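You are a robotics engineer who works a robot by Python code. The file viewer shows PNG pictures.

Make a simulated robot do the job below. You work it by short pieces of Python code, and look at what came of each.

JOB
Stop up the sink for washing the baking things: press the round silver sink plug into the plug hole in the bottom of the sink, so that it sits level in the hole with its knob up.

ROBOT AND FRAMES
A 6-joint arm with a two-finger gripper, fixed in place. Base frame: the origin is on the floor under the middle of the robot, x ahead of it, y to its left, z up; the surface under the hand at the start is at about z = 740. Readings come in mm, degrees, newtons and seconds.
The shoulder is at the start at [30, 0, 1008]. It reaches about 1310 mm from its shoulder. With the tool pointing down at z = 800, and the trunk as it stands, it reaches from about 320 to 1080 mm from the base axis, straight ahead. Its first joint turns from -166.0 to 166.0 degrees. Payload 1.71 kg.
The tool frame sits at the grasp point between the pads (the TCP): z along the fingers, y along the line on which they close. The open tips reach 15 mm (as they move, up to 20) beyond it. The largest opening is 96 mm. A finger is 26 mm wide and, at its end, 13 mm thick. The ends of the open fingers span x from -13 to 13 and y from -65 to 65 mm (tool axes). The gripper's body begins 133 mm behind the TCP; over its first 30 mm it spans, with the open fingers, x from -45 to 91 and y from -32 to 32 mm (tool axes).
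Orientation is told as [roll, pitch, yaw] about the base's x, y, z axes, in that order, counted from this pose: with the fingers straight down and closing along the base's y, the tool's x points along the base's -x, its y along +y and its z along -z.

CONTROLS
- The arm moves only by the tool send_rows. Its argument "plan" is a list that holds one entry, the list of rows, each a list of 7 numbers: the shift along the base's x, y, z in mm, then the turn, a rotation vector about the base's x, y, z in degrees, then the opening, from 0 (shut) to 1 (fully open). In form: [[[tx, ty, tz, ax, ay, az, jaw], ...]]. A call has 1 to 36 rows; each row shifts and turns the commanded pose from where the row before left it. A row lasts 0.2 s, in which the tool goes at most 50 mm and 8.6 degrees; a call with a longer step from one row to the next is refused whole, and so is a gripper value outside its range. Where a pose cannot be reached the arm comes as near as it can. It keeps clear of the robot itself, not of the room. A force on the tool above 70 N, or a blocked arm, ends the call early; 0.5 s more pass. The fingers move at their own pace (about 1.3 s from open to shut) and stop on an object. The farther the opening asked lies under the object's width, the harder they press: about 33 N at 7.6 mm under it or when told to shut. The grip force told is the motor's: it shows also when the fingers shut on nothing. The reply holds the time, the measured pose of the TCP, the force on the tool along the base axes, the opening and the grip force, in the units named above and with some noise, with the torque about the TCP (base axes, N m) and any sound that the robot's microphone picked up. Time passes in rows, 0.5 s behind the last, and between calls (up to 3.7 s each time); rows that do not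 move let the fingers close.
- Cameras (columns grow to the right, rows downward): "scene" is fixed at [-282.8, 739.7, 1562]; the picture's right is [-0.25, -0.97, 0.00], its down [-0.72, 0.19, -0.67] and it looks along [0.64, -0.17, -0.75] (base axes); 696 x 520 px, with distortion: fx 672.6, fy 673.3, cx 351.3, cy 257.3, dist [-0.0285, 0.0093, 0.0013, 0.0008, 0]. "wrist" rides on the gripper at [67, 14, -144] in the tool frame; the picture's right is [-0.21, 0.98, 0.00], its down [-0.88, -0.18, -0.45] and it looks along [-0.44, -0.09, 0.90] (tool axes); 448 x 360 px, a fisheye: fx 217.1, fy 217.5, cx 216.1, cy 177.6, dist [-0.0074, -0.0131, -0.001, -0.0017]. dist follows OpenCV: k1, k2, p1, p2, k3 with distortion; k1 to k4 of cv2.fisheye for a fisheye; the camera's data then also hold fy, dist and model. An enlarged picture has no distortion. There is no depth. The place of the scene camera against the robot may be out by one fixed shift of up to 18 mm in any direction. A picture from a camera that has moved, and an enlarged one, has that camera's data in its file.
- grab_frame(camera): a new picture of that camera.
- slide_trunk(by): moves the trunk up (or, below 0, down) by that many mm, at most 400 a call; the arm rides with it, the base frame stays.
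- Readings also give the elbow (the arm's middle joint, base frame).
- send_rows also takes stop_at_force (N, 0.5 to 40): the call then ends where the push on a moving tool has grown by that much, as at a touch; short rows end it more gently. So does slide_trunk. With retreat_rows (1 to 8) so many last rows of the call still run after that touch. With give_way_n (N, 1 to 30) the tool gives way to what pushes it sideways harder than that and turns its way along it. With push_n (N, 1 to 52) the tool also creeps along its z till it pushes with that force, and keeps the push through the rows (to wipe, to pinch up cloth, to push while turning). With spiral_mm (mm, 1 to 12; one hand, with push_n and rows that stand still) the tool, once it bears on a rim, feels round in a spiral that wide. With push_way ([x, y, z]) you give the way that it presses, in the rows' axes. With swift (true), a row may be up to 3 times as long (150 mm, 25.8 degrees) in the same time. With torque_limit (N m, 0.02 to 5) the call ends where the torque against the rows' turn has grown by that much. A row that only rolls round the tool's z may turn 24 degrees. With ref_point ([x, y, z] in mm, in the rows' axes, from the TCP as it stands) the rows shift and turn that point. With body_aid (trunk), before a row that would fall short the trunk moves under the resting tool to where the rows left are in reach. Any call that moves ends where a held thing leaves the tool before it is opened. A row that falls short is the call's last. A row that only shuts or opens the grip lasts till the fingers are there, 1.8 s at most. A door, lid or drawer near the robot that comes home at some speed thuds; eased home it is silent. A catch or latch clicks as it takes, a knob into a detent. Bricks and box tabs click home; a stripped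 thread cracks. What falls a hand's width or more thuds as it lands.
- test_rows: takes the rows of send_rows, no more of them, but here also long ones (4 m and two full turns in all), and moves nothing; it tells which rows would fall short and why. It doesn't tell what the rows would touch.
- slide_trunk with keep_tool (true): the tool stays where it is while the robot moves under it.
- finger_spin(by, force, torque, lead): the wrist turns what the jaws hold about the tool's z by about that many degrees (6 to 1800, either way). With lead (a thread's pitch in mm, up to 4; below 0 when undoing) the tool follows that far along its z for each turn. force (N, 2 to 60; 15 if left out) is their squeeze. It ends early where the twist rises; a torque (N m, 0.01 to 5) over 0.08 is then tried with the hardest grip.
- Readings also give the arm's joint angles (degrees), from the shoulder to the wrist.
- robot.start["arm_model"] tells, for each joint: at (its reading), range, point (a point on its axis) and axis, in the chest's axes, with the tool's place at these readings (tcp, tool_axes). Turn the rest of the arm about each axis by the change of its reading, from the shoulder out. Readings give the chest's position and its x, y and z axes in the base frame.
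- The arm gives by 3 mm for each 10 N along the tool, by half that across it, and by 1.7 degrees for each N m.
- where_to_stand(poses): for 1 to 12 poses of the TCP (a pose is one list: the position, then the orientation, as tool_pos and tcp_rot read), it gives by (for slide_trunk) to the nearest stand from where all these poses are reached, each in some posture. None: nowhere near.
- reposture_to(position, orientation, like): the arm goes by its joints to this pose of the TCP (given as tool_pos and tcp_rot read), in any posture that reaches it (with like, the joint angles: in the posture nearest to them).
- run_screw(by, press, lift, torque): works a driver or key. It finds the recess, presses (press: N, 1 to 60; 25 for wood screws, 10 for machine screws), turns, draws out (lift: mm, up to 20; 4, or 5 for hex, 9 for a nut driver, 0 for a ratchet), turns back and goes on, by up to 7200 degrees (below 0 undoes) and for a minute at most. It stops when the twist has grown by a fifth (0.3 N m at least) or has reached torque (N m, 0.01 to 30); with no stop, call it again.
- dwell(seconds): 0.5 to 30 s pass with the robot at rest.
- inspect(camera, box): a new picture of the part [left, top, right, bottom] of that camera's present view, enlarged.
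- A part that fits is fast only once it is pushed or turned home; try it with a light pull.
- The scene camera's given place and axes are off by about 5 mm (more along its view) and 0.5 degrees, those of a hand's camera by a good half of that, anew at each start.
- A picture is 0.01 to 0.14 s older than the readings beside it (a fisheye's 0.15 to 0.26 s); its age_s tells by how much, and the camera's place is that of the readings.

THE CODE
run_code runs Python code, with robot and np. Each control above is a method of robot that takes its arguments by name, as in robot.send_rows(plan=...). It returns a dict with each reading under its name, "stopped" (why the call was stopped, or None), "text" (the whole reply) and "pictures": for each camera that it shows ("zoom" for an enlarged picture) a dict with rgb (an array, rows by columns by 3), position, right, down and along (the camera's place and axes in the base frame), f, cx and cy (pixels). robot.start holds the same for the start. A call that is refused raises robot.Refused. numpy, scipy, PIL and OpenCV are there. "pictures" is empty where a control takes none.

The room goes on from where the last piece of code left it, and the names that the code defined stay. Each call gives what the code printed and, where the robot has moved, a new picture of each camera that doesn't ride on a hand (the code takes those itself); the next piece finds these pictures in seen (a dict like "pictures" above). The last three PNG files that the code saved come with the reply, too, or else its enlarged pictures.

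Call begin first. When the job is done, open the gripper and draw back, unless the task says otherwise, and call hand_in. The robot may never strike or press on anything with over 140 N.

Request:
begin()

```text
The code runs in /workdir/runs/start0.
time: 0.0
tool_pos: [99.9, 454.9, 1125.3]
tcp_rot: [0.1, 0.0, 0.0]
force: [0.4, -0.6, -0.2]
ft_torque: [0.01, -0.03, 0.0]
finger_gap: 96.2
grasp_force: 0.0
joint angles: [-83.9, -10.2, 0.0, 105.2, -0.8, 89.8, 83.9]
elbow: [21.3, -88.7, 1502.4]
trunk travel left (down, up): [-175.0, 215.0]
chest position: [15.6, 1.0, 1007.8]
chest axes: [[0.9999, 0.0, -0.0155], [0.0, 1.0, -0.0001], [0.0155, 0.0001, 0.9999]]
at 0 s; pictures: scene
```

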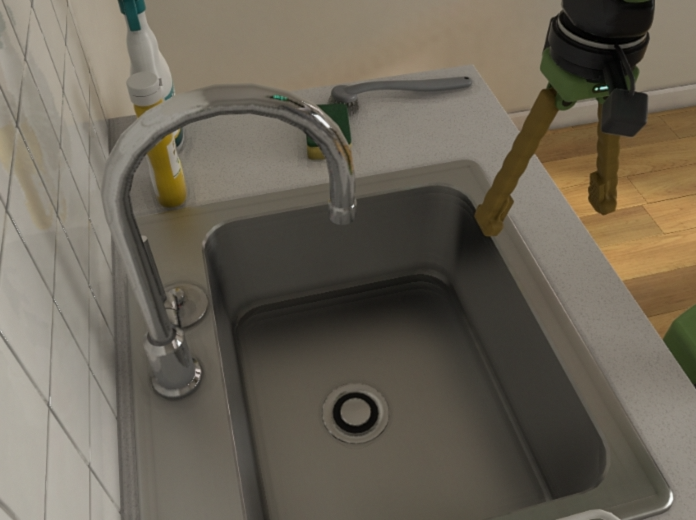

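```python
print(robot.start.keys())
for k,v in robot.start.items():
    if k not in ('pictures','text'): print(k, v)
for k,p in robot.start['pictures'].items():
    print(k, {a:b for a,b in p.items() if a!='rgb'})
r1=robot.inspect(camera='scene', box=[130,250,250,350])
r2=robot.inspect(camera='scene', box=[295,360,415,460])
r3=robot.grab_frame(camera='wrist')
from PIL import Image
Image.fromarray(r1['pictures']['zoom']['rgb']).save('a.png')
Image.fromarray(r2['pictures']['zoom']['rgb']).save('b.png')
Image.fromarray(r3['pictures']['wrist']['rgb']).save('c.png')
print({a:b for a,b in r3['pictures']['wrist'].items() if a!='rgb'})
print({a:b for a,b in r1['pictures']['zoom'].items() if a!='rgb'})
```

```text
dict_keys(['stopped', 'text', 'time', 'tool_pos', 'tcp_rot', 'force', 'ft_torque', 'finger_gap', 'grasp_force', 'joint angles', 'elbow', 'trunk travel left (down, up)', 'chest position', 'chest axes', 'pictures', 'arm_model'])
stopped None
time 0.0
tool_pos [99.9, 454.9, 1125.3]
tcp_rot [0.1, 0.0, 0.0]
force [0.4, -0.6, -0.2]
ft_torque [0.01, -0.03, 0.0]
finger_gap 96.2
grasp_force 0.0
joint angles [-83.9, -10.2, 0.0, 105.2, -0.8, 89.8, 83.9]
elbow [21.3, -88.7, 1502.4]
trunk travel left (down, up) [-175.0, 215.0]
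chest position [15.6, 1.0, 1007.8]
chest axes [[0.9999, 0.0, -0.0155], [0.0, 1.0, -0.0001], [0.0155, 0.0001, 0.9999]]
arm_model {'at': [-83.91, -10.16, 0.0, 105.21, -0.8, 89.81, 83.9], 'range': [[-164.0, 164.0], [-52.0, 84.0], [0.0, 0.0], [28.0, 167.0], [-164.0, 164.0], [-115.0, 115.0], [-172.0, 172.0]], 'point': [[17.2, -0.1, -177.3], [14.4, -0.1, 0.6], [9.3, -26.3, 148.0], [-2.5, -87.7, 491.8], [46.5, 354.5, 371.7], [57.1, 453.9, 371.9], [59.0, 454.1, 306.9]], 'axis': [[0.0155, 0.0001, -0.9999], [0.0, 0.0, 0.0], [0.0, 0.0, 0.0], [0.0, 0.0, 0.0], [0.106, 0.9944, 0.0017], [-0.9939, 0.106, -0.0294], [0.0297, 0.0019, -0.9996]], 'slides': [False, False, False, False, False, False, False], 'tcp': [64.6, 454.4, 120.0], 'tool_axes': [[-0.9996, -0.0001, -0.0297], [-0.0002, 1.0, 0.0019], [0.0297, 0.0019, -0.9996]]}
scene {'position': array([-282.8,  739.7, 1562. ]), 'right': array([-0.2547, -0.967 ,  0.    ]), 'down': array([-0.7219,  0.1901, -0.6654]), 'along': array([ 0.6434, -0.1695, -0.7465]), 'f': 672.6, 'cx': 351.3, 'cy': 257.3, 'fy': 673.3, 'dist': array([-0.0285,  0.0093,  0.0013,  0.0008,  0.    ]), 'model': 'radial', 'age_s': 0.091}
wrist {'position': array([  33.5,  469.2, 1269.3]), 'right': array([0.2061, 0.9786, 0.0012]), 'down': array([ 0.8772, -0.1853,  0.4429]), 'along': array([ 0.4337, -0.0902, -0.8966]), 'f': 217.1, 'cx': 216.1, 'cy': 177.6, 'fy': 217.5, 'dist': array([-0.0074, -0.0131, -0.001 , -0.0017]), 'model': 'fisheye', 'age_s': 0.201}
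{'position': array([  33.5,  469.2, 1269.3]), 'right': array([0.2061, 0.9786, 0.0012]), 'down': array([ 0.8772, -0.1853,  0.4429]), 'along': array([ 0.4337, -0.0902, -0.8966]), 'f': 217.1, 'cx': 216.1, 'cy': 177.6, 'fy': 217.5, 'dist': array([-0.0074, -0.0131, -0.001 , -0.0017]), 'model': 'fisheye', 'age_s': 0.201}
{'position': array([-282.8,  739.7, 1562. ]), 'right': array([-0.2547, -0.967 ,  0.    ]), 'down': array([-0.7219,  0.1901, -0.6654]), 'along': array([ 0.6434, -0.1695, -0.7465]), 'f': 3470.8, 'cx': 1182.8, 'cy': 38.1, 'age_s': 0.091}
at 0 s; pictures: a.png, b.png, c.png
```

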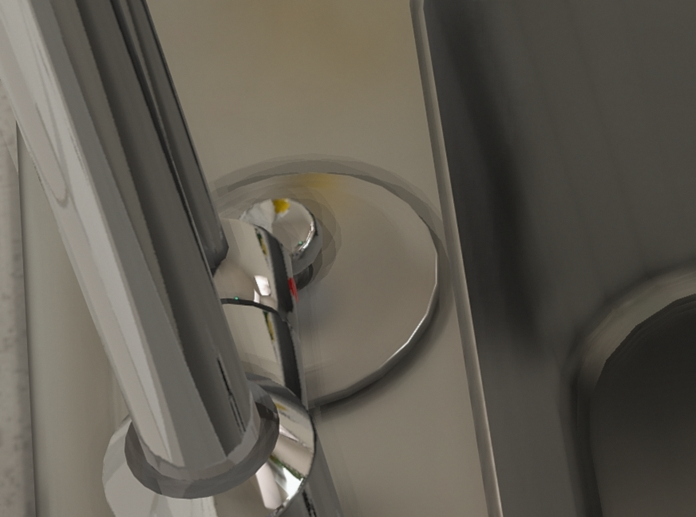

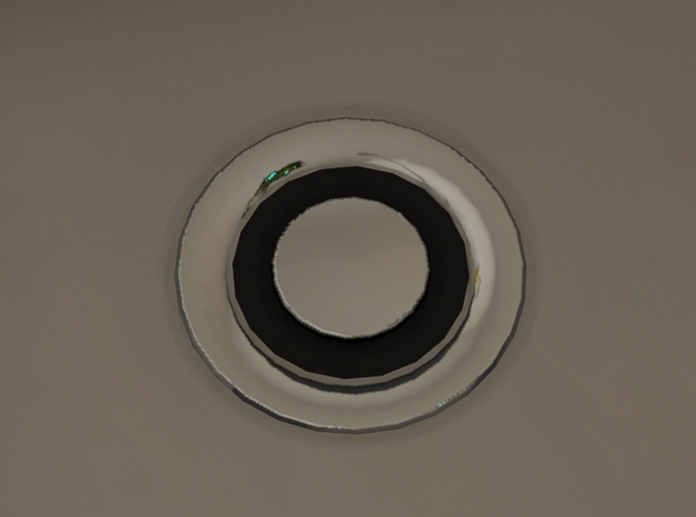

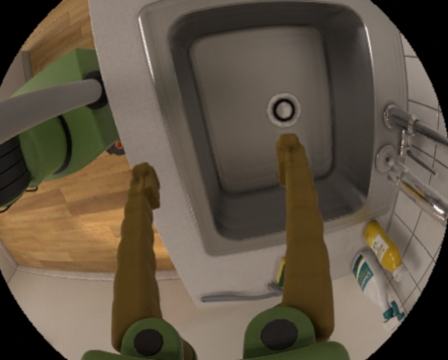

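```python
import cv2
from PIL import Image, ImageDraw
from scipy.spatial.transform import Rotation as Rot
np.set_printoptions(precision=1, suppress=True)
def Rm(p): return np.array([p['right'],p['down'],p['along']]).T
def Kof(p): return np.array([[p['f'],0,p['cx']],[0,p.get('fy',p['f']),p['cy']],[0,0,1.]])
def ray(p,u,v):
    K=Kof(p); pt=np.array([[[u,v]]],float)
    if p.get('model')=='fisheye':
        xd=(u-K[0,2])/K[0,0]; yd=(v-K[1,2])/K[1,1]; rd=np.hypot(xd,yd); k=p['dist']; th=rd
        for i in range(30):
            th=rd/(1+k[0]*th**2+k[1]*th**4+k[2]*th**6+k[3]*th**8)
        d=np.array([np.sin(th)*xd/rd,np.sin(th)*yd/rd,np.cos(th)])
    else:
        if 'dist' in p: n=cv2.undistortPoints(pt,K,np.array(p['dist']))[0,0]
        else: n=[(u-K[0,2])/K[0,0],(v-K[1,2])/K[1,1]]
        d=np.array([n[0],n[1],1.])
    d=Rm(p)@d
    return np.array(p['position'],float), d/np.linalg.norm(d)
def proj(p,X):
    X=np.atleast_2d(np.array(X,float)); c=(X-p['position'])@Rm(p); K=Kof(p)
    if p.get('model')=='fisheye':
        r=np.hypot(c[:,0],c[:,1]); th=np.arctan2(r,c[:,2]); k=p['dist']
        rd=th*(1+k[0]*th**2+k[1]*th**4+k[2]*th**6+k[3]*th**8)
        o=np.c_[K[0,0]*rd*c[:,0]/r+K[0,2],K[1,1]*rd*c[:,1]/r+K[1,2]]
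    else:
        o=cv2.projectPoints(c,np.zeros(3),np.zeros(3),K,np.array(p.get('dist',np.zeros(5)),float))[0][:,0]
    return o
def tri(*rays):
    A=np.zeros((3,3));b=np.zeros(3)
    for o,d in rays:
        M=np.eye(3)-np.outer(d,d);A+=M;b+=M@o
    X=np.linalg.solve(A,b)
    return X,[round(float(np.linalg.norm(np.cross(X-o,d))),1) for o,d in rays]
def onz(r,z): o,d=r; return o+d*(z-o[2])/d[2]
def save(p,n,s=1):
    im=Image.fromarray(p['rgb'])
    if s!=1: im=im.resize((im.width*s,im.height*s),Image.LANCZOS)
    im.save(n)
S0=robot.start['pictures']['scene']; W0=r3['pictures']['wrist']
Zp=r1['pictures']['zoom']; Zd=r2['pictures']['zoom']
print('drain',tri(ray(Zd,351,275),ray(W0,284,110)))
print('plug',tri(ray(Zp,305,285),ray(W0,387,159)))
print('tapbase',tri(ray(S0,177,378),ray(W0,393,115)))
r4=robot.inspect(camera='wrist', box=[340,80,448,240])
Zw=r4['pictures']['zoom']
save(Zw,'a.png'); save(W0,'b.png',3)
```

```text
drain (array([140.4, 619.8, 752.7]), [3.3, 3.3])
plug (array([235.6, 809.2, 928.6]), [4.3, 4.3])
tapbase (array([138.7, 823.3, 925.5]), [4.2, 4.2])
at 0 s; pictures: a.png, b.png
```

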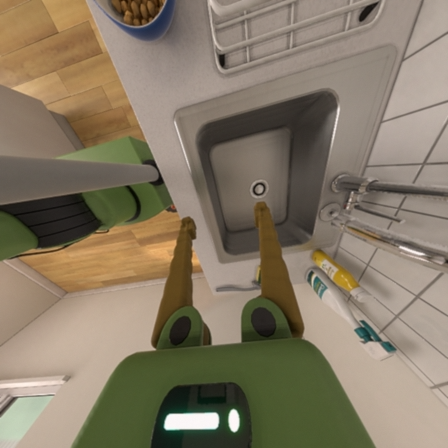

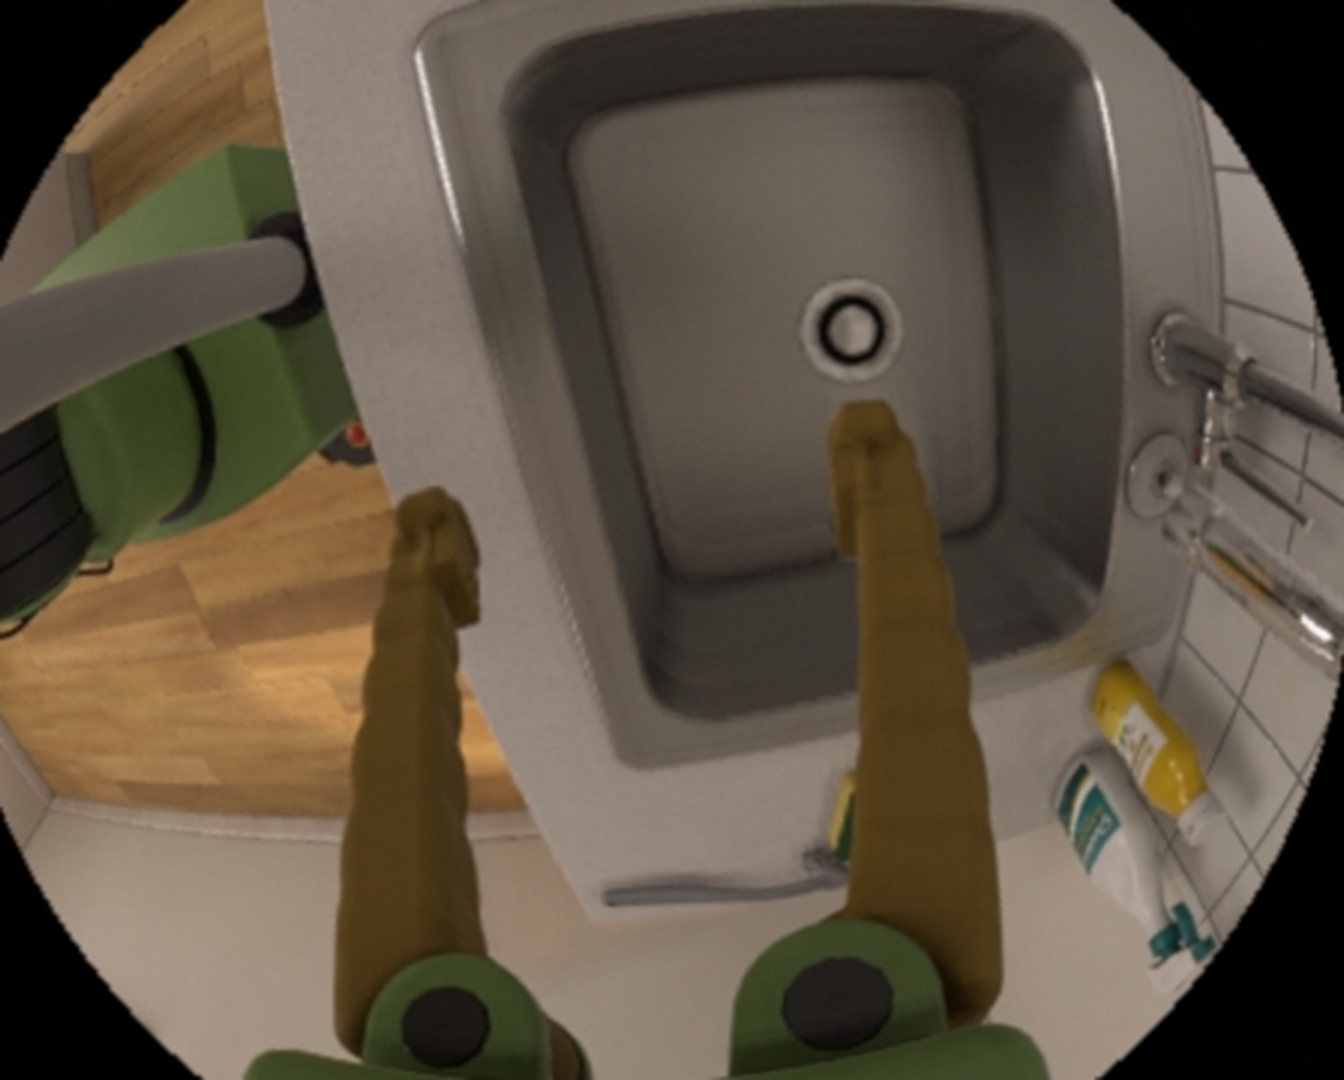

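```python
print({a:b for a,b in Zw.items() if a!='rgb'})
print(r4['text'])
r5=robot.inspect(camera='scene', box=[70,60,390,410])
Z5=r5['pictures']['zoom']; save(Z5,'a.png',2)
print({a:b for a,b in Z5.items() if a!='rgb'},Z5['rgb'].shape)
r6=robot.inspect(camera='wrist', box=[370,120,430,200])
Z6=r6['pictures']['zoom']; save(Z6,'b.png',2)
print({a:b for a,b in Z6.items() if a!='rgb'},Z6['rgb'].shape)
```

```text
{'position': array([  33.5,  469.2, 1269.3]), 'right': array([0.2, 1. , 0. ]), 'down': array([ 0.9, -0.2,  0.4]), 'along': array([ 0.4, -0.1, -0.9]), 'f': 104.5, 'cx': 223.8, 'cy': 223.8, 'age_s': 0.201}
0.48 times; it has an f, cx and cy of its own
{'position': array([-282.8,  739.7, 1562. ]), 'right': array([-0.3, -1. ,  0. ]), 'down': array([-0.7,  0.2, -0.7]), 'along': array([ 0.6, -0.2, -0.7]), 'f': 987.6, 'cx': 527.2, 'cy': 292.0, 'age_s': 0.091} (517, 696, 3)
{'position': array([  33.5,  469.2, 1269.3]), 'right': array([0.2, 1. , 0. ]), 'down': array([ 0.9, -0.2,  0.4]), 'along': array([ 0.4, -0.1, -0.9]), 'f': 551.6, 'cx': -479.8, 'cy': 302.4, 'age_s': 0.201} (448, 448, 3)
at 0 s; pictures: a.png, b.png
```

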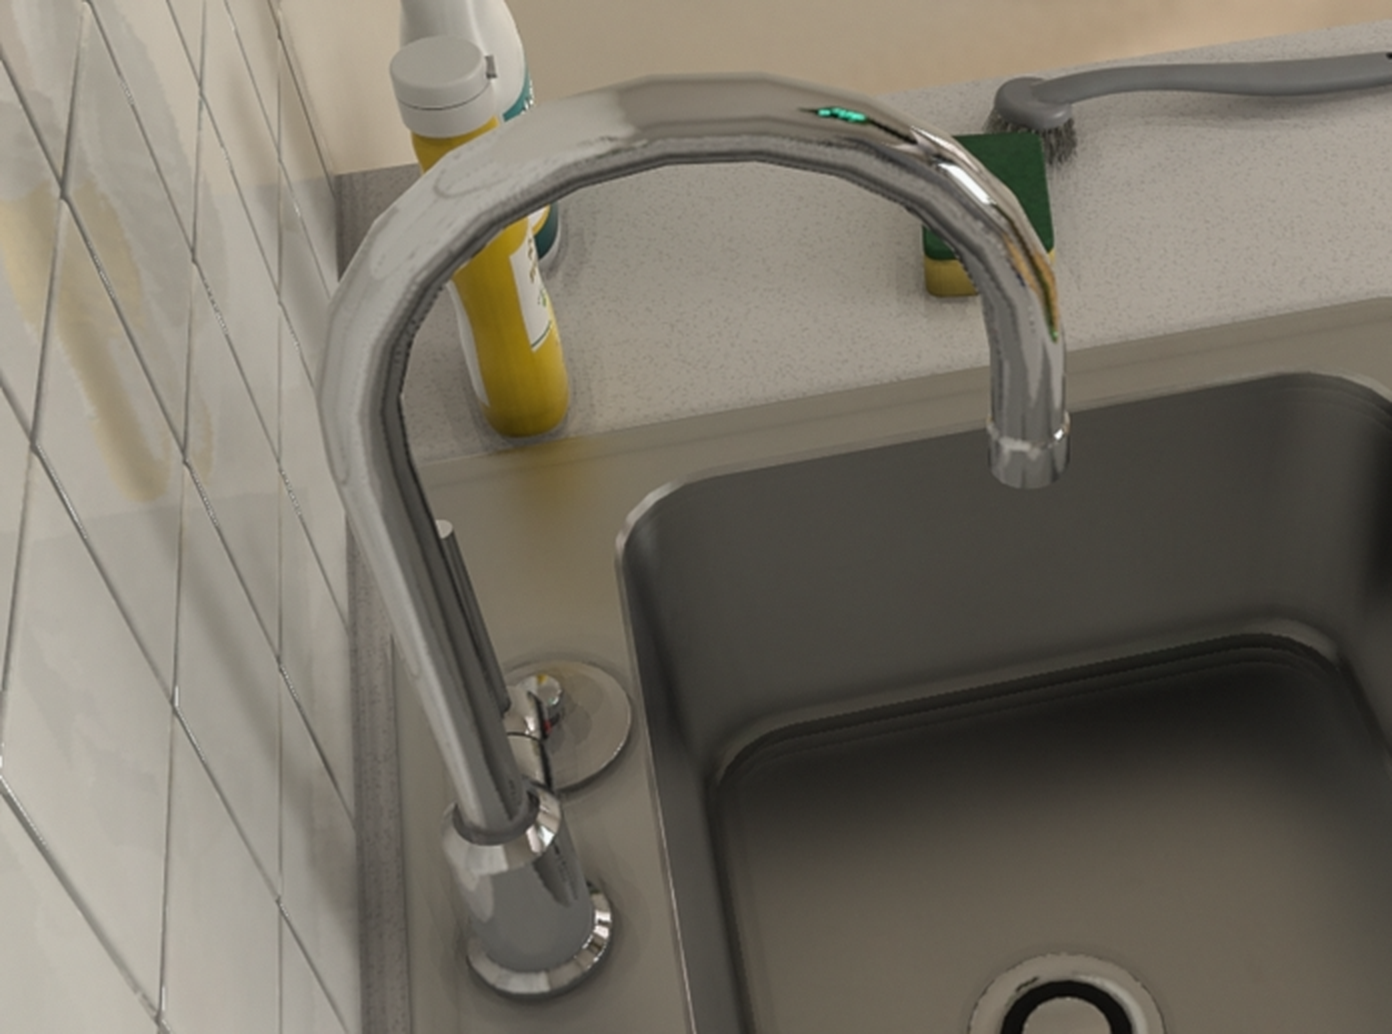

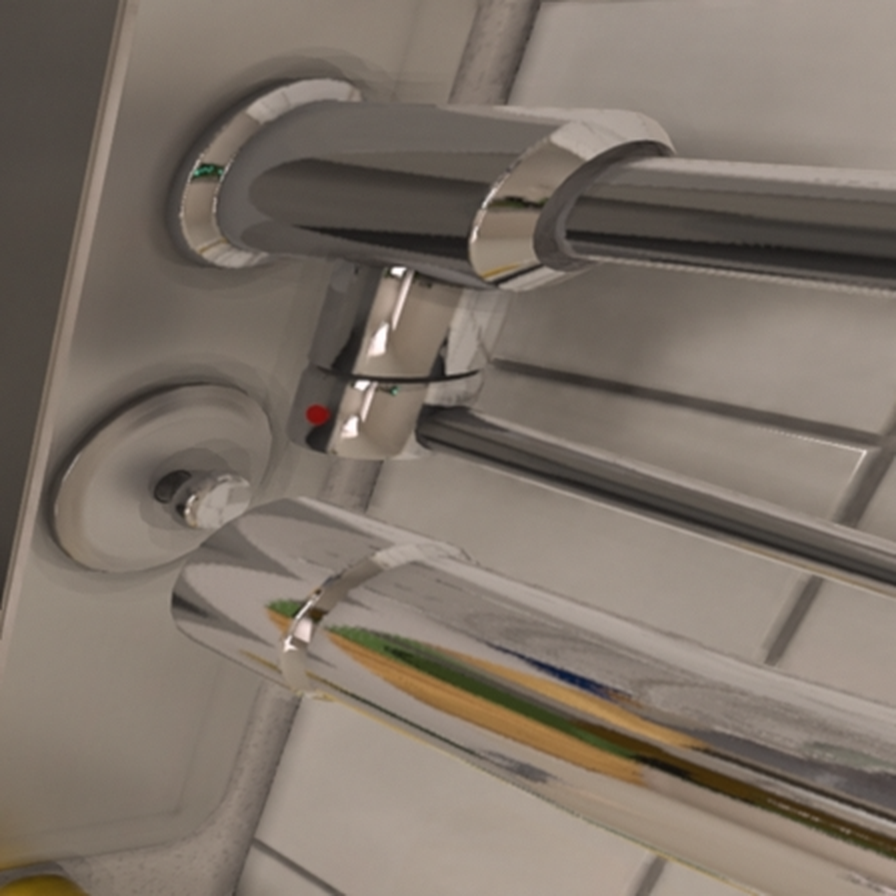

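```python
np.set_printoptions(precision=3, suppress=True)
def h(p,u,v,s=2): return ray(p,(u+.5)/s-.5,(v+.5)/s-.5)
print('knob top',tri(ray(Zp,281,226),h(Z6,222,500)))
print('red dot',tri(ray(Zp,292,287),h(Z6,317,413)))
print('lever top',tri(h(Z5,443,527),h(W0,1306,520,3)))
print('spout end',tri(h(Z5,1028,465),h(Z6,245,580)))
print('tap shoulder',tri(h(Z5,495,812),h(Z6,605,205)))
for z in (915,920,925,930):
    print(z,'plug',[onz(ray(Zp,*q),z).round(0) for q in [(438,280),(320,172),(320,402)]], [onz(h(Z6,*q),z).round(0) for q in [(55,510),(210,385),(270,440),(110,572)]])
z=920
print('wall', [onz(ray(S0,*q),z).round(0) for q in [(108,120),(113,300),(121,510)]])
print('bowl', [onz(ray(S0,*q),z).round(0) for q in [(204,250),(240,500),(250,218),(430,186),(480,220),(600,450),(560,497)]])
print('bottle',onz(ray(S0,172,198),z), onz(ray(S0,172,140),z))
print('counter front',[onz(ray(S0,*q),z).round(0) for q in [(474,66),(690,380)]])
```

```text
knob top (array([236.931, 810.46 , 946.296]), [6.1, 6.1])
red dot (array([200.544, 806.925, 968.543]), [6.0, 6.0])
lever top (array([ 207.719,  822.107, 1070.741]), [8.2, 8.2])
spout end (array([ 143.678,  634.714, 1120.033]), [4.1, 4.1])
tap shoulder (array([143.246, 824.37 , 998.903]), [5.4, 5.4])
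915 plug [array([246., 782., 915.]), array([286., 805., 915.]), array([217., 812., 915.])] [array([241., 782., 915.]), array([205., 824., 915.]), array([229., 848., 915.]), array([270., 806., 915.])]
920 plug [array([242., 781., 920.]), array([282., 805., 920.]), array([214., 811., 920.])] [array([238., 778., 920.]), array([203., 819., 920.]), array([227., 843., 920.]), array([267., 801., 920.])]
925 plug [array([238., 781., 925.]), array([277., 804., 925.]), array([210., 811., 925.])] [array([235., 774., 925.]), array([200., 814., 925.]), array([224., 837., 925.]), array([263., 796., 925.])]
930 plug [array([234., 781., 930.]), array([273., 804., 930.]), array([206., 810., 930.])] [array([232., 769., 930.]), array([198., 809., 930.]), array([221., 832., 930.]), array([260., 792., 930.])]
wall [array([648., 891., 920.]), array([277., 892., 920.]), array([ 12., 891., 920.])]
bowl [array([331., 775., 920.]), array([ -7., 779., 920.]), array([374., 708., 920.]), array([373., 452., 920.]), array([291., 409., 920.]), array([-49., 415., 920.]), array([-83., 477., 920.])]
bottle [441.065 807.172 920.   ] [570.984 796.813 920.   ]
counter front [array([643., 278., 920.]), array([ -0., 278., 920.])]
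at 0 s; pictures: none, as the robot has not moved
```

```python
R0=np.diag([-1.,1,-1])
def Rtool(rpy): return Rot.from_euler('xyz',rpy,degrees=True).as_matrix()@R0
def rpy_of(R): return Rot.from_matrix(R@R0).as_euler('xyz',degrees=True)
def lean(az,t):
    # hand's body and camera lie toward azimuth az; leaning t degrees from upright
    a=np.radians(az); d=np.array([np.cos(a),np.sin(a),0]); up=np.array([0,0,1.]); t=np.radians(t)
    z=-(np.sin(t)*d+np.cos(t)*up); x=np.cos(t)*d-np.sin(t)*up
    return np.c_[x,np.cross(z,x),z]
st={'r':robot.start,'jaw':1.0}
def show(r):
    print({k:r[k] for k in ('stopped','time','tool_pos','tcp_rot','force','ft_torque','finger_gap','grasp_force','joint angles','elbow') if k in r})
def rows_to(pos,R=None,jaw=None,step=25,astep=6,frm=None):
    p0,Rc=frm if frm else (np.array(st['r']['tool_pos']),Rtool(st['r']['tcp_rot']))
    d=np.array(pos,float)-p0
    w=np.zeros(3) if R is None else Rot.from_matrix(R@Rc.T).as_rotvec(degrees=True)
    n=int(max(1,np.ceil(np.linalg.norm(d)/step),np.ceil(np.linalg.norm(w)/astep)))
    j=st['jaw'] if jaw is None else jaw
    return [[*map(float,d/n),*map(float,w/n),float(j)] for i in range(n)]
def send(rows,**kw):
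    r=robot.send_rows(plan=[rows],**kw); st['r']=r; st['jaw']=rows[-1][6]; show(r); return r
def go(pos,R=None,jaw=None,step=25,astep=6,**kw):
    return send(rows_to(pos,R,jaw,step,astep),**kw)
def wrist():
    return robot.grab_frame(camera='wrist')['pictures']['wrist']
def zoom(cam,box):
    return robot.inspect(camera=cam,box=[int(round(b)) for b in box])['pictures']['zoom']
rows=rows_to([290,500,1125],lean(-45,0))
print(robot.test_rows(plan=[rows])['text'])
print(robot.where_to_stand(poses=[[237,810,940,*rpy_of(lean(-30,22))],[140,620,770,*rpy_of(lean(-45,22))]])['text'])
r=send(rows)
print(r['text'])
W1=wrist(); save(W1,'a.png',2)
```

```text
every row is in reach
by: 0.0
{'stopped': None, 'time': 5.7, 'tool_pos': [288.3, 499.8, 1124.7], 'tcp_rot': [0.1, -0.2, 134.9], 'force': [0.2, 0.2, 0.1], 'ft_torque': [0.0, -0.02, 0.0], 'finger_gap': 96.2, 'grasp_force': 0.0, 'joint angles': [-64.4, 1.1, 0.0, 105.7, -0.5, 89.6, -70.6], 'elbow': [35.6, 5.5, 1506.0]}
time: 5.7
tool_pos: [288.3, 499.8, 1124.7]
tcp_rot: [0.1, -0.2, 134.9]
force: [0.2, 0.2, 0.1]
ft_torque: [0.0, -0.02, 0.0]
finger_gap: 96.2
grasp_force: 0.0
joint angles: [-64.4, 1.1, 0.0, 105.7, -0.5, 89.6, -70.6]
elbow: [35.6, 5.5, 1506.0]
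joints allow a turn about the tool's z of: [240.0, -100.0]
trunk travel left (down, up): [-175.0, 215.0]
chest position: [15.6, 1.0, 1007.8]
chest axes: [[0.9999, 0.0, -0.0154], [0.0, 1.0, -0.0001], [0.0154, 0.0001, 0.9999]]
at 6 s; pictures: scene, a.png
```

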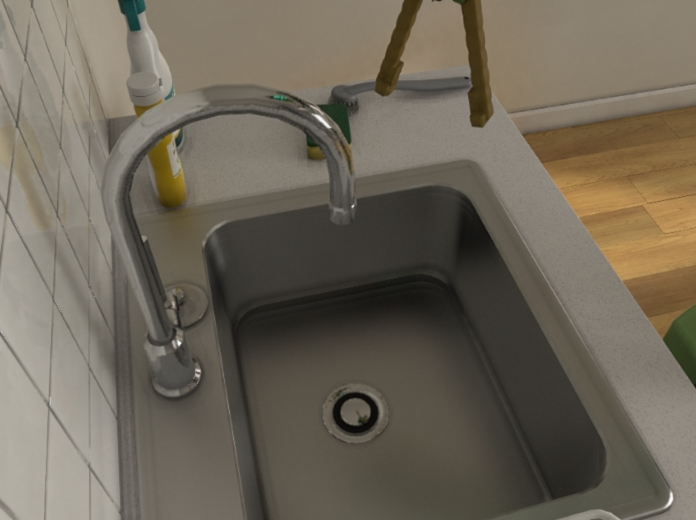

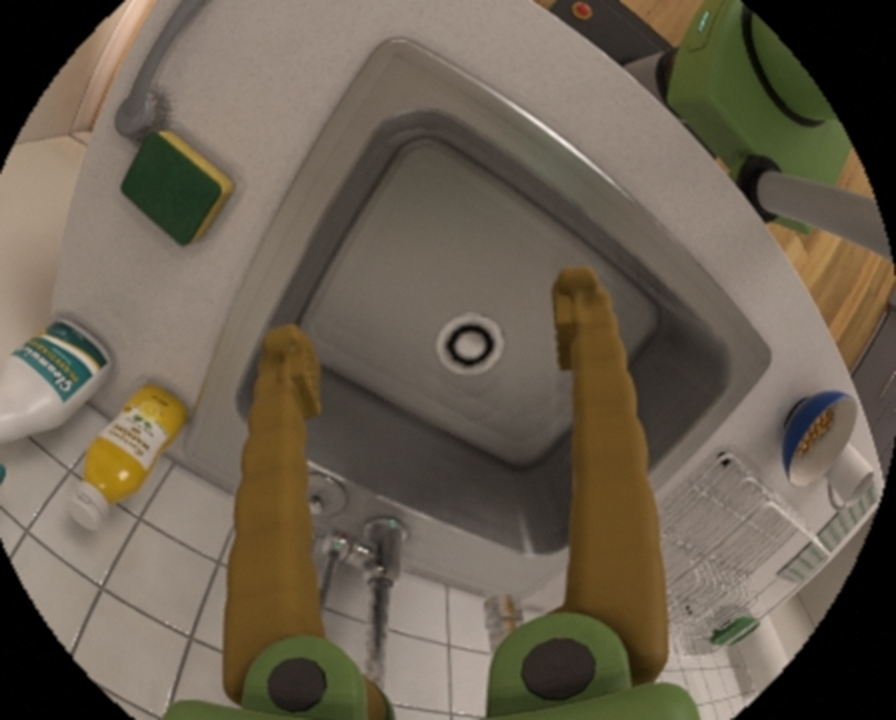

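```python
Rg=lean(-45,22)
go([295,620,1060],Rg)
go([295,735,1020],Rg,step=20)
robot.dwell(seconds=0.5)
W2=wrist(); save(W2,'a.png',2)
u,v=proj(W2,[237,810,935])[0]; print(u,v)
Z2=zoom('wrist',[u-45,v-45,u+45,v+45]); save(Z2,'b.png',2)
```

```text
{'stopped': None, 'time': 7.4, 'tool_pos': [294.6, 619.5, 1058.5], 'tcp_rot': [-0.3, -21.9, 135.1], 'force': [0.0, 0.8, 0.1], 'ft_torque': [0.01, 0.01, 0.0], 'finger_gap': 96.2, 'grasp_force': 0.0, 'joint angles': [-60.6, 13.3, 0.0, 115.0, 20.4, 83.6, -75.8], 'elbow': [84.4, 101.1, 1491.5]}
{'stopped': None, 'time': 9.4, 'tool_pos': [295.7, 735.8, 1021.5], 'tcp_rot': [0.1, -22.2, 135.1], 'force': [0.0, 0.0, -0.5], 'ft_torque': [-0.03, -0.01, -0.02], 'finger_gap': 96.2, 'grasp_force': 0.0, 'joint angles': [-64.8, 26.4, 0.0, 115.1, 20.3, 82.4, -71.8], 'elbow': [123.4, 203.8, 1454.3]}
216.78786713063383 174.48487722319425
at 10 s; pictures: scene, a.png, b.png
```

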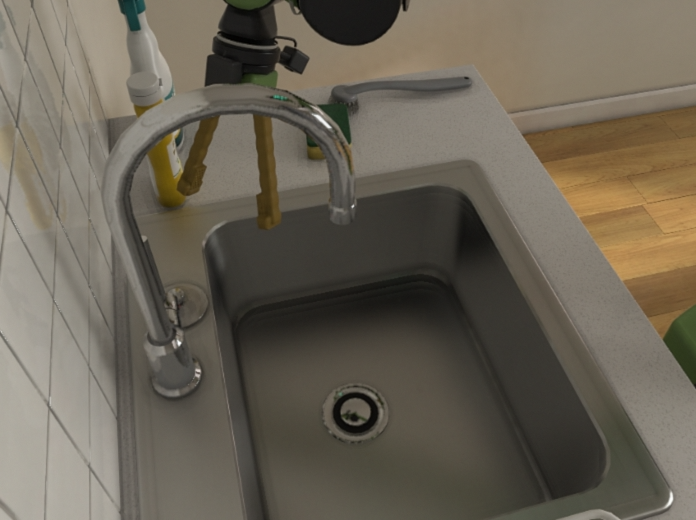

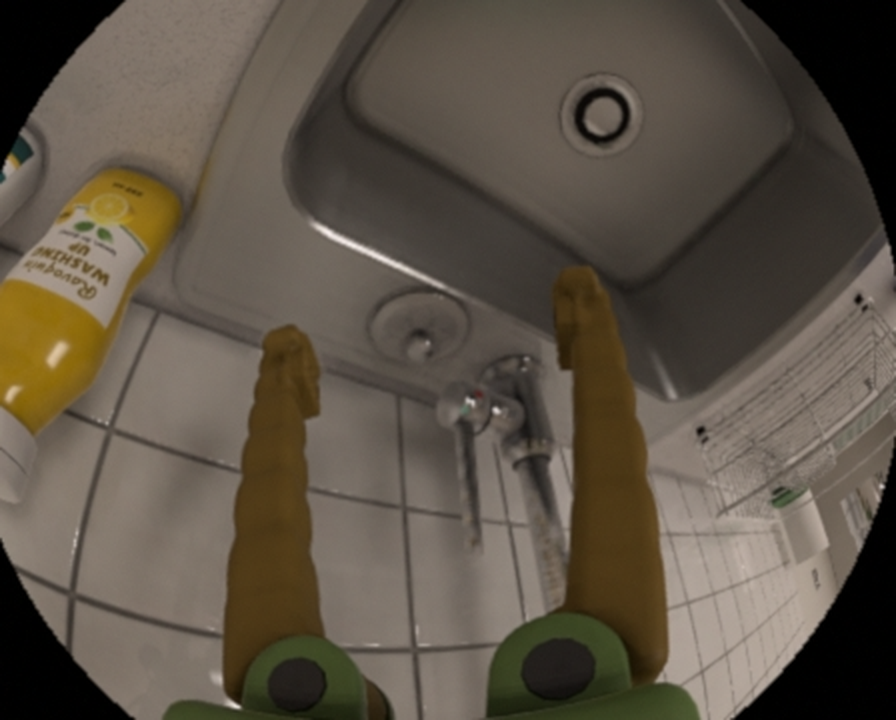

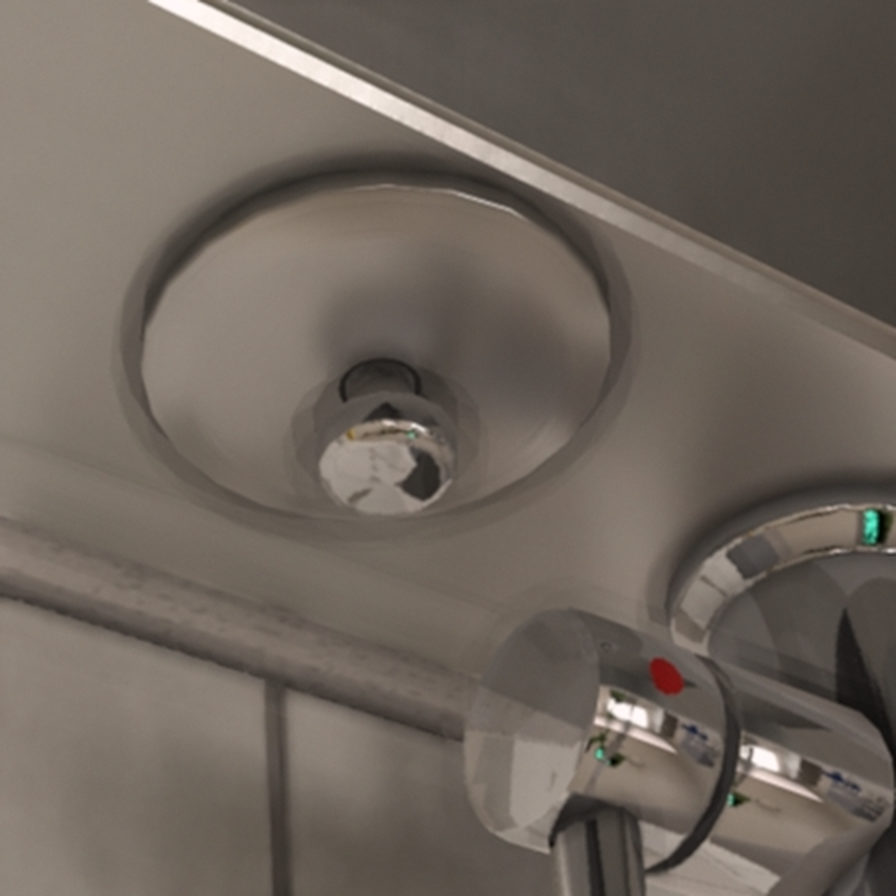

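```python
print('knob top',tri(h(Z2,387,470),h(Z6,222,500)))
print('red',tri(h(Z2,667,676),h(Z6,317,413)))
print('stem foot',tri(h(Z2,380,387),h(Z6,175,487)))
print('drain',tri(h(W2,601,114),h(W1,470,344),h(W0,851,329,3)))
go([275,790,1010],lean(-15,14),jaw=0.6,step=12,astep=4)
robot.dwell(seconds=0.5)
W3=wrist(); save(W3,'a.png',2)
u,v=proj(W3,[237,810,935])[0]; print(u,v)
Z3=zoom('wrist',[u-45,v-45,u+45,v+45]); save(Z3,'b.png',2)
```

```text
knob top (array([239.401, 820.764, 930.78 ]), [0.4, 0.4])
red (array([199.671, 812.907, 958.03 ]), [0.1, 0.1])
stem foot (array([240.244, 819.612, 915.662]), [0.4, 0.4])
drain (array([143.097, 623.936, 725.428]), [2.6, 3.2, 1.9])
{'stopped': None, 'time': 12.1, 'tool_pos': [275.5, 788.4, 1010.2], 'tcp_rot': [0.2, -13.9, 164.9], 'force': [0.1, 0.4, 0.3], 'ft_torque': [0.01, 0.01, 0.04], 'finger_gap': 57.9, 'grasp_force': 0.1, 'joint angles': [-69.8, 35.6, 0.0, 109.5, 12.9, 91.0, -95.0], 'elbow': [131.1, 273.2, 1417.5]}
211.88236458411433 161.87345803668256
at 13 s; pictures: scene, a.png, b.png
```

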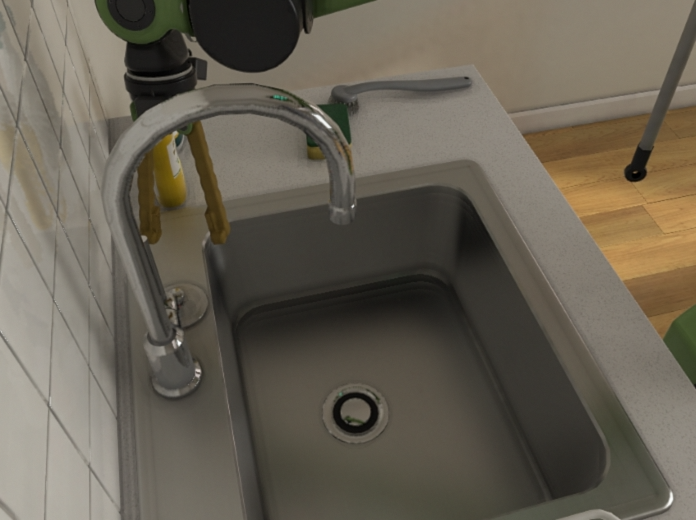

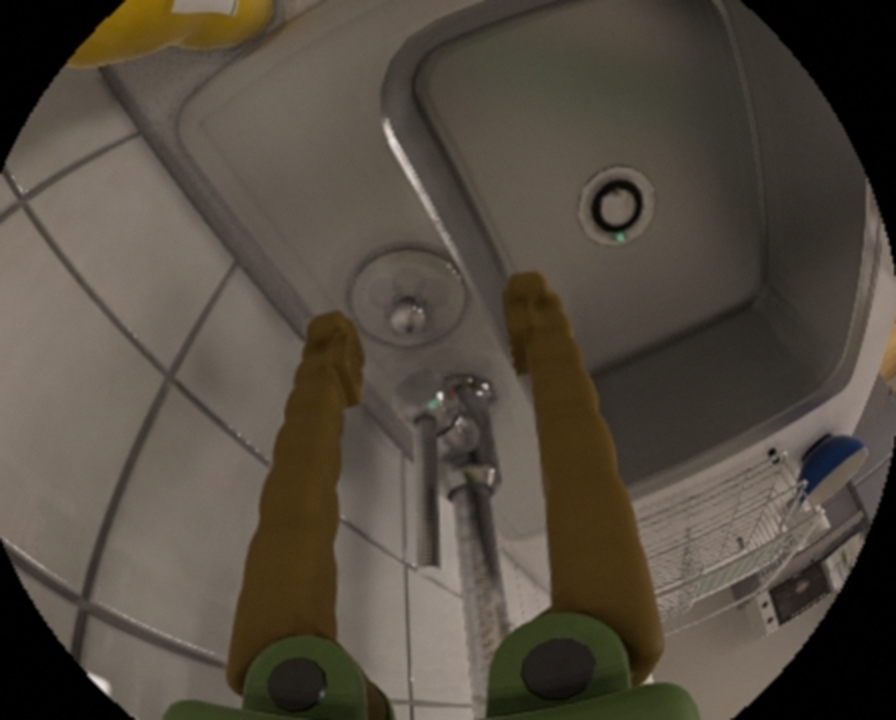

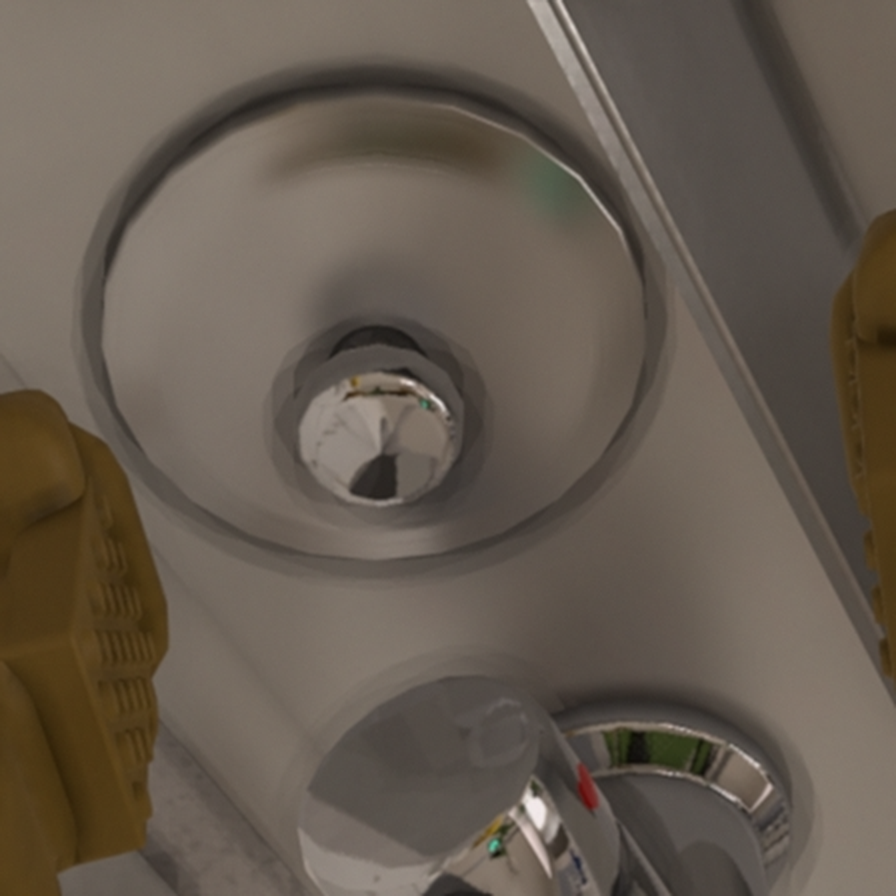

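```python
print('knob top',tri(h(Z2,387,474),h(Z6,224,501),h(Z3,381,443)))
print('knob top 23',tri(h(Z2,387,474),h(Z3,381,443)))
print('red',tri(h(Z2,667,676),h(Z6,317,413),h(Z3,588,787)))
print('hub end',tri(h(Z2,533,728),h(Z3,420,778)))
print('lever top',tri(h(W2,476,548),h(W3,429,565),h(W0,1306,520,3)))
print('drain',tri(h(W2,601,114),h(W1,470,344),h(W0,851,329,3),h(W3,617,206)))
from scipy.optimize import least_squares
def fitcirc(obs,x0):
    def f(x):
        o=[]
        for p,pts in obs:
            for q in pts:
                X=onz(h(p,*q),x[2]); o.append(np.hypot(*(X[:2]-x[:2]))-x[3])
        return o
    s=least_squares(f,x0); return s.x, np.abs(s.fun).max()
print('disc',fitcirc([(Z2,[(142,350),(200,238),(380,184),(520,212),(610,340),(540,462),(380,517),(200,462)]),(Z3,[(103,320),(170,172),(370,95),(575,172),(646,320),(570,487),(380,560),(180,495)]),(Z6,[(57,510),(210,388),(270,440),(110,572),(130,410)])],[240,820,912,33]))
print('knob',fitcirc([(Z2,[(320,468),(455,462),(388,420),(388,515)]),(Z3,[(299,437),(461,435),(380,372),(380,505)])],[240,820,928,9]))
for z in (900,905,910): print(z,[onz(h(Z3,*q),z).round(1) for q in [(540,5),(700,320)]],[onz(h(Z2,*q),z).round(1) for q in [(180,5),(600,200)]])
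def overlay(p,pts,n,s=2):
    im=Image.fromarray(p['rgb']).resize((p['rgb'].shape[1]*s,p['rgb'].shape[0]*s),Image.LANCZOS); d=ImageDraw.Draw(im)
    for u,v in (proj(p,pts)+.5)*s-.5: d.ellipse([u-2,v-2,u+2,v+2],fill=(255,0,0))
    im.save(n)
def circ(c,r,n=24): a=np.linspace(0,2*np.pi,n,endpoint=False); return np.c_[c[0]+r*np.cos(a),c[1]+r*np.sin(a),np.full(n,c[2])]
u,v=proj(W3,[143,624,725])[0]
D3=zoom('wrist',[u-30,v-30,u+30,v+30]); save(D3,'a.png',2)
ZF=zoom('wrist',[140,110,290,230]); save(ZF,'b.png',2)
ZS=zoom('scene',[120,180,280,330]); save(ZS,'c.png',2)
```

```text
knob top (array([239.759, 819.091, 932.034]), [0.7, 1.4, 1.8])
knob top 23 (array([243.151, 815.84 , 936.387]), [0.3, 0.3])
red (array([199.866, 812.067, 958.176]), [0.5, 0.7, 1.0])
hub end (array([214.644, 826.236, 962.603]), [0.9, 0.9])
lever top (array([ 206.098,  829.56 , 1060.235]), [0.5, 0.5, 0.2])
drain (array([143.668, 622.785, 728.117]), [1.6, 3.6, 3.1, 2.0])
disc (array([241.049, 818.208, 911.719,  34.26 ]), np.float64(1.9310896421267998))
knob (array([242.864, 816.049, 935.242,   9.565]), np.float64(0.444223185920956))
900 [array([267.6, 780.6, 900. ]), array([217.8, 780.8, 900. ])] [array([292.1, 785.4, 900. ]), array([224.1, 783.9, 900. ])]
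905 [array([269.8, 779.9, 905. ]), array([221. , 780.2, 905. ])] [array([293.8, 782.3, 905. ]), array([227.3, 780.8, 905. ])]
910 [array([271.9, 779.3, 910. ]), array([224.2, 779.5, 910. ])] [array([295.5, 779.2, 910. ]), array([230.4, 777.8, 910. ])]
at 13 s; pictures: a.png, b.png, c.png
```

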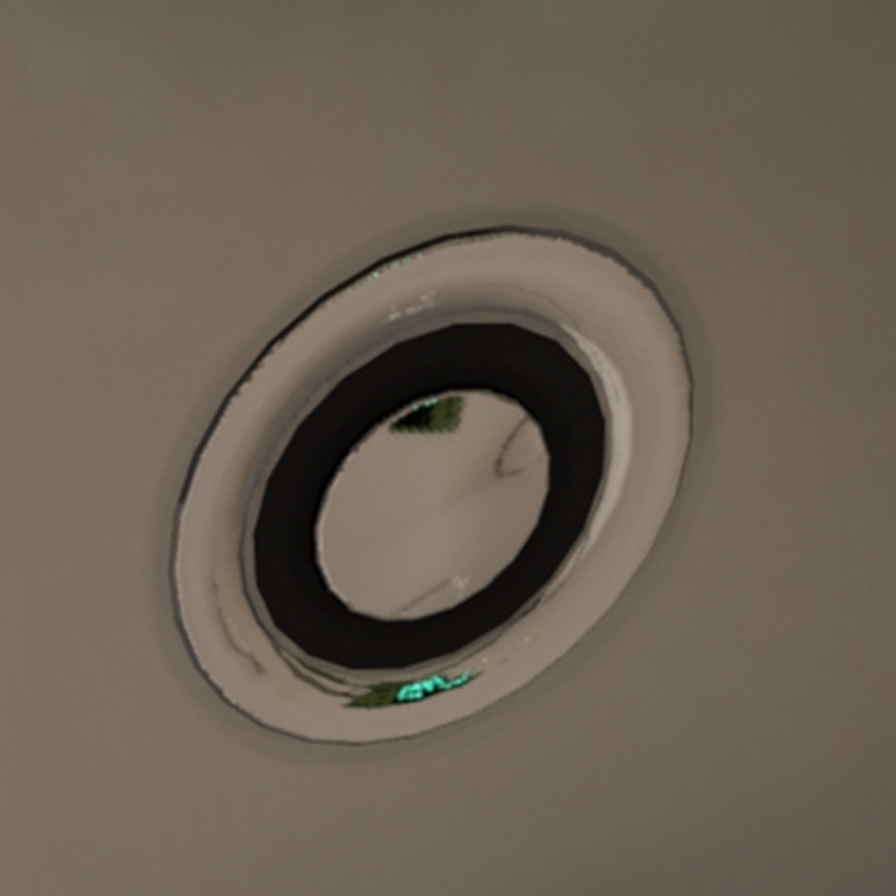

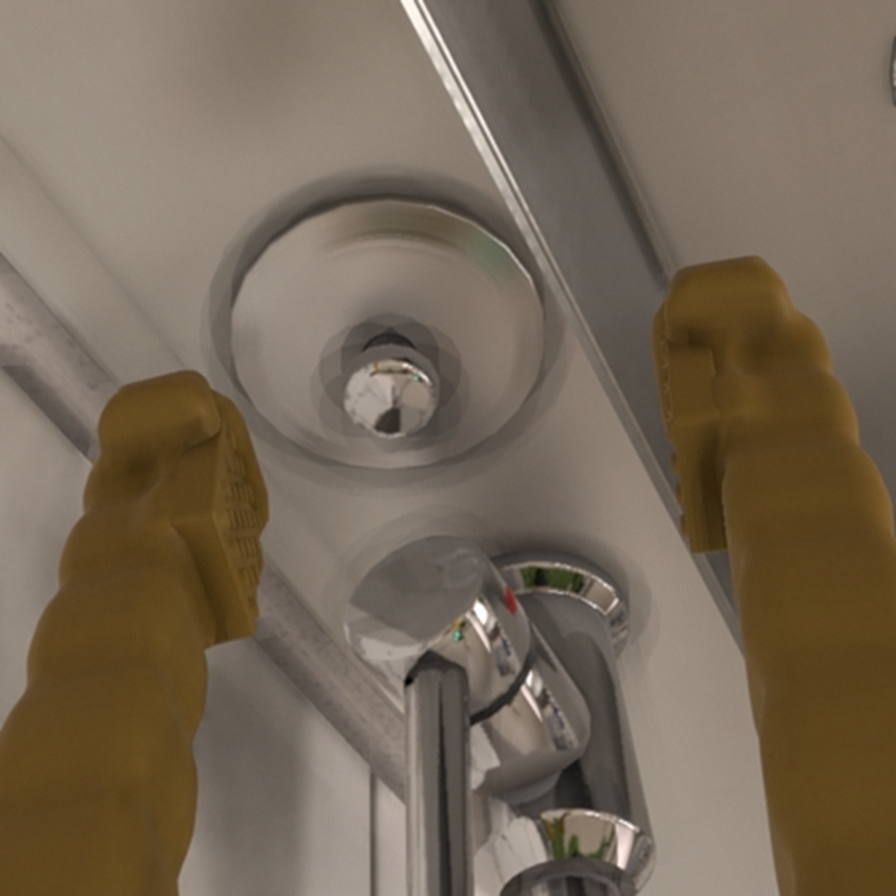

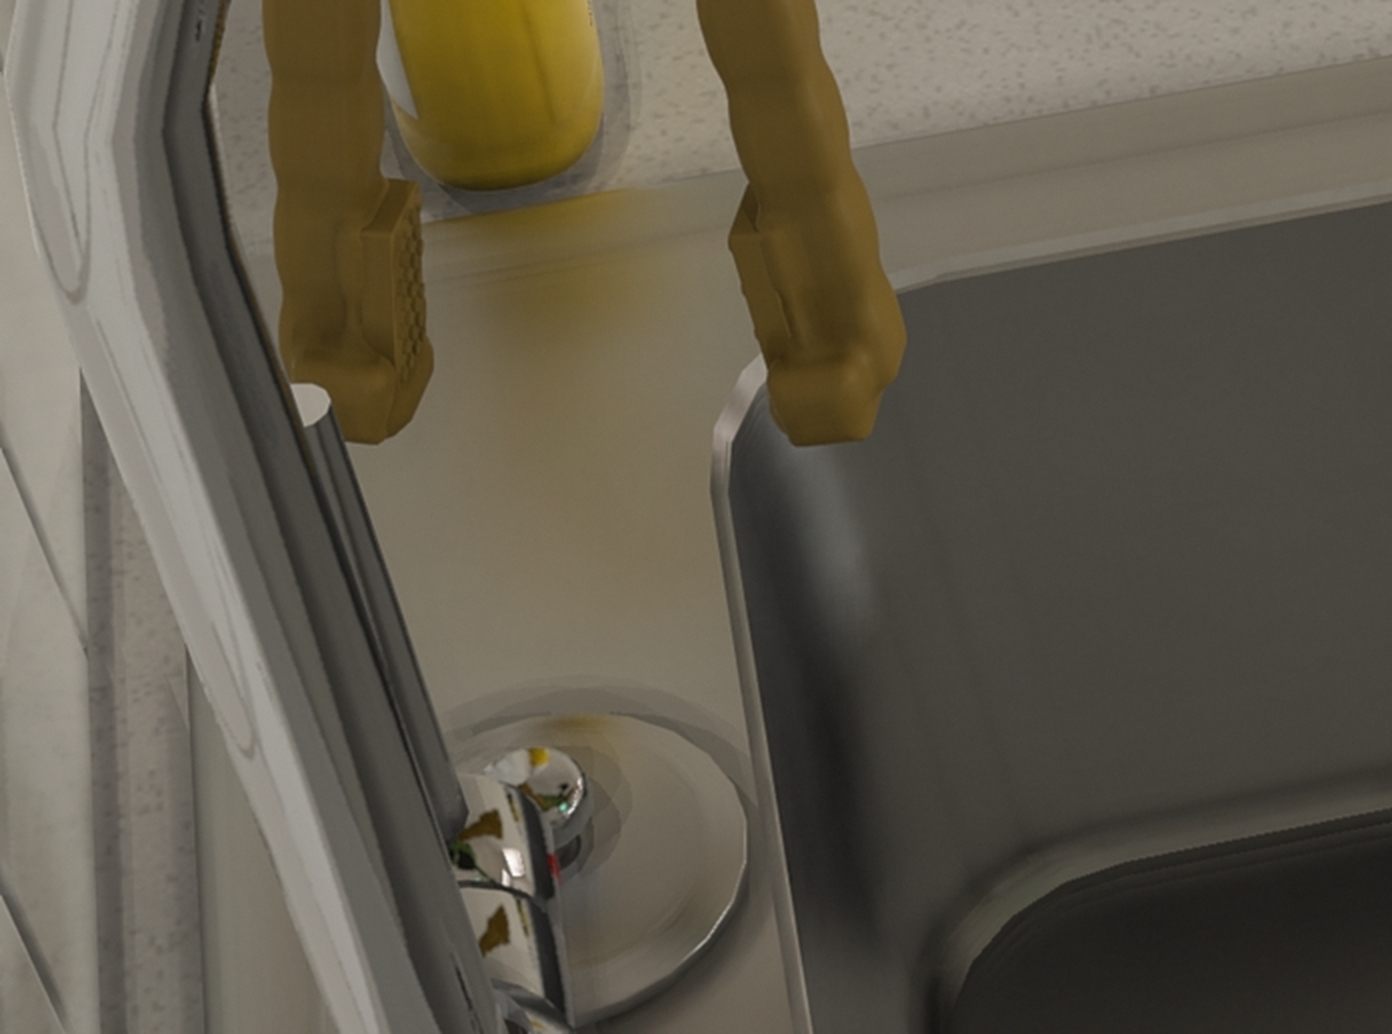

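```python
Rg=lean(-15,14); zt=Rg[:,2]
knob=np.array([242.3,816.8,930.])
go(st['r']['tool_pos'],Rg,jaw=0.36)
go(knob-zt*45,Rg,step=8,astep=4)
st['r']=robot.dwell(seconds=0.6); show(st['r'])
W4=wrist(); save(W4,'a.png',2)
u,v=proj(W4,knob)[0]; print(u,v)
Z4=zoom('wrist',[u-55,v-45,u+55,v+65]); overlay(Z4,np.r_[circ([242.3,816.8,914],34),[[242.3,816.8,935]],[st['r']['tool_pos']]],'b.png')
ZS=zoom('scene',[130,230,250,340]); save(ZS,'c.png',2)
```

```text
{'stopped': None, 'time': 13.4, 'tool_pos': [275.1, 788.9, 1010.6], 'tcp_rot': [0.1, -14.0, 164.8], 'force': [0.0, 0.2, 0.6], 'ft_torque': [0.0, 0.0, -0.01], 'finger_gap': 35.1, 'grasp_force': 0.1, 'joint angles': [-69.8, 35.5, 0.0, 109.4, 13.0, 91.0, -94.9], 'elbow': [128.2, 271.0, 1414.5]}
{'stopped': None, 'time': 15.4, 'tool_pos': [252.8, 815.5, 972.9], 'tcp_rot': [0.0, -14.0, 165.1], 'force': [-0.7, 0.2, 0.6], 'ft_torque': [-0.03, -0.01, -0.01], 'finger_gap': 35.1, 'grasp_force': 0.1, 'joint angles': [-71.8, 39.0, 0.0, 112.0, 13.1, 90.5, -93.3], 'elbow': [128.4, 296.7, 1397.5]}
{'stopped': None, 'time': 16.0, 'tool_pos': [252.8, 815.5, 972.9], 'tcp_rot': [0.0, -14.0, 165.2], 'force': [-1.1, 0.3, 0.0], 'ft_torque': [0.03, 0.0, -0.01], 'finger_gap': 35.1, 'grasp_force': 0.0, 'joint angles': [-71.8, 39.0, 0.0, 112.0, 13.1, 90.5, -93.3], 'elbow': [128.4, 296.7, 1397.5]}
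218.99833960393738 154.1718682715237
at 16 s; pictures: scene, a.png, b.png, c.png
```

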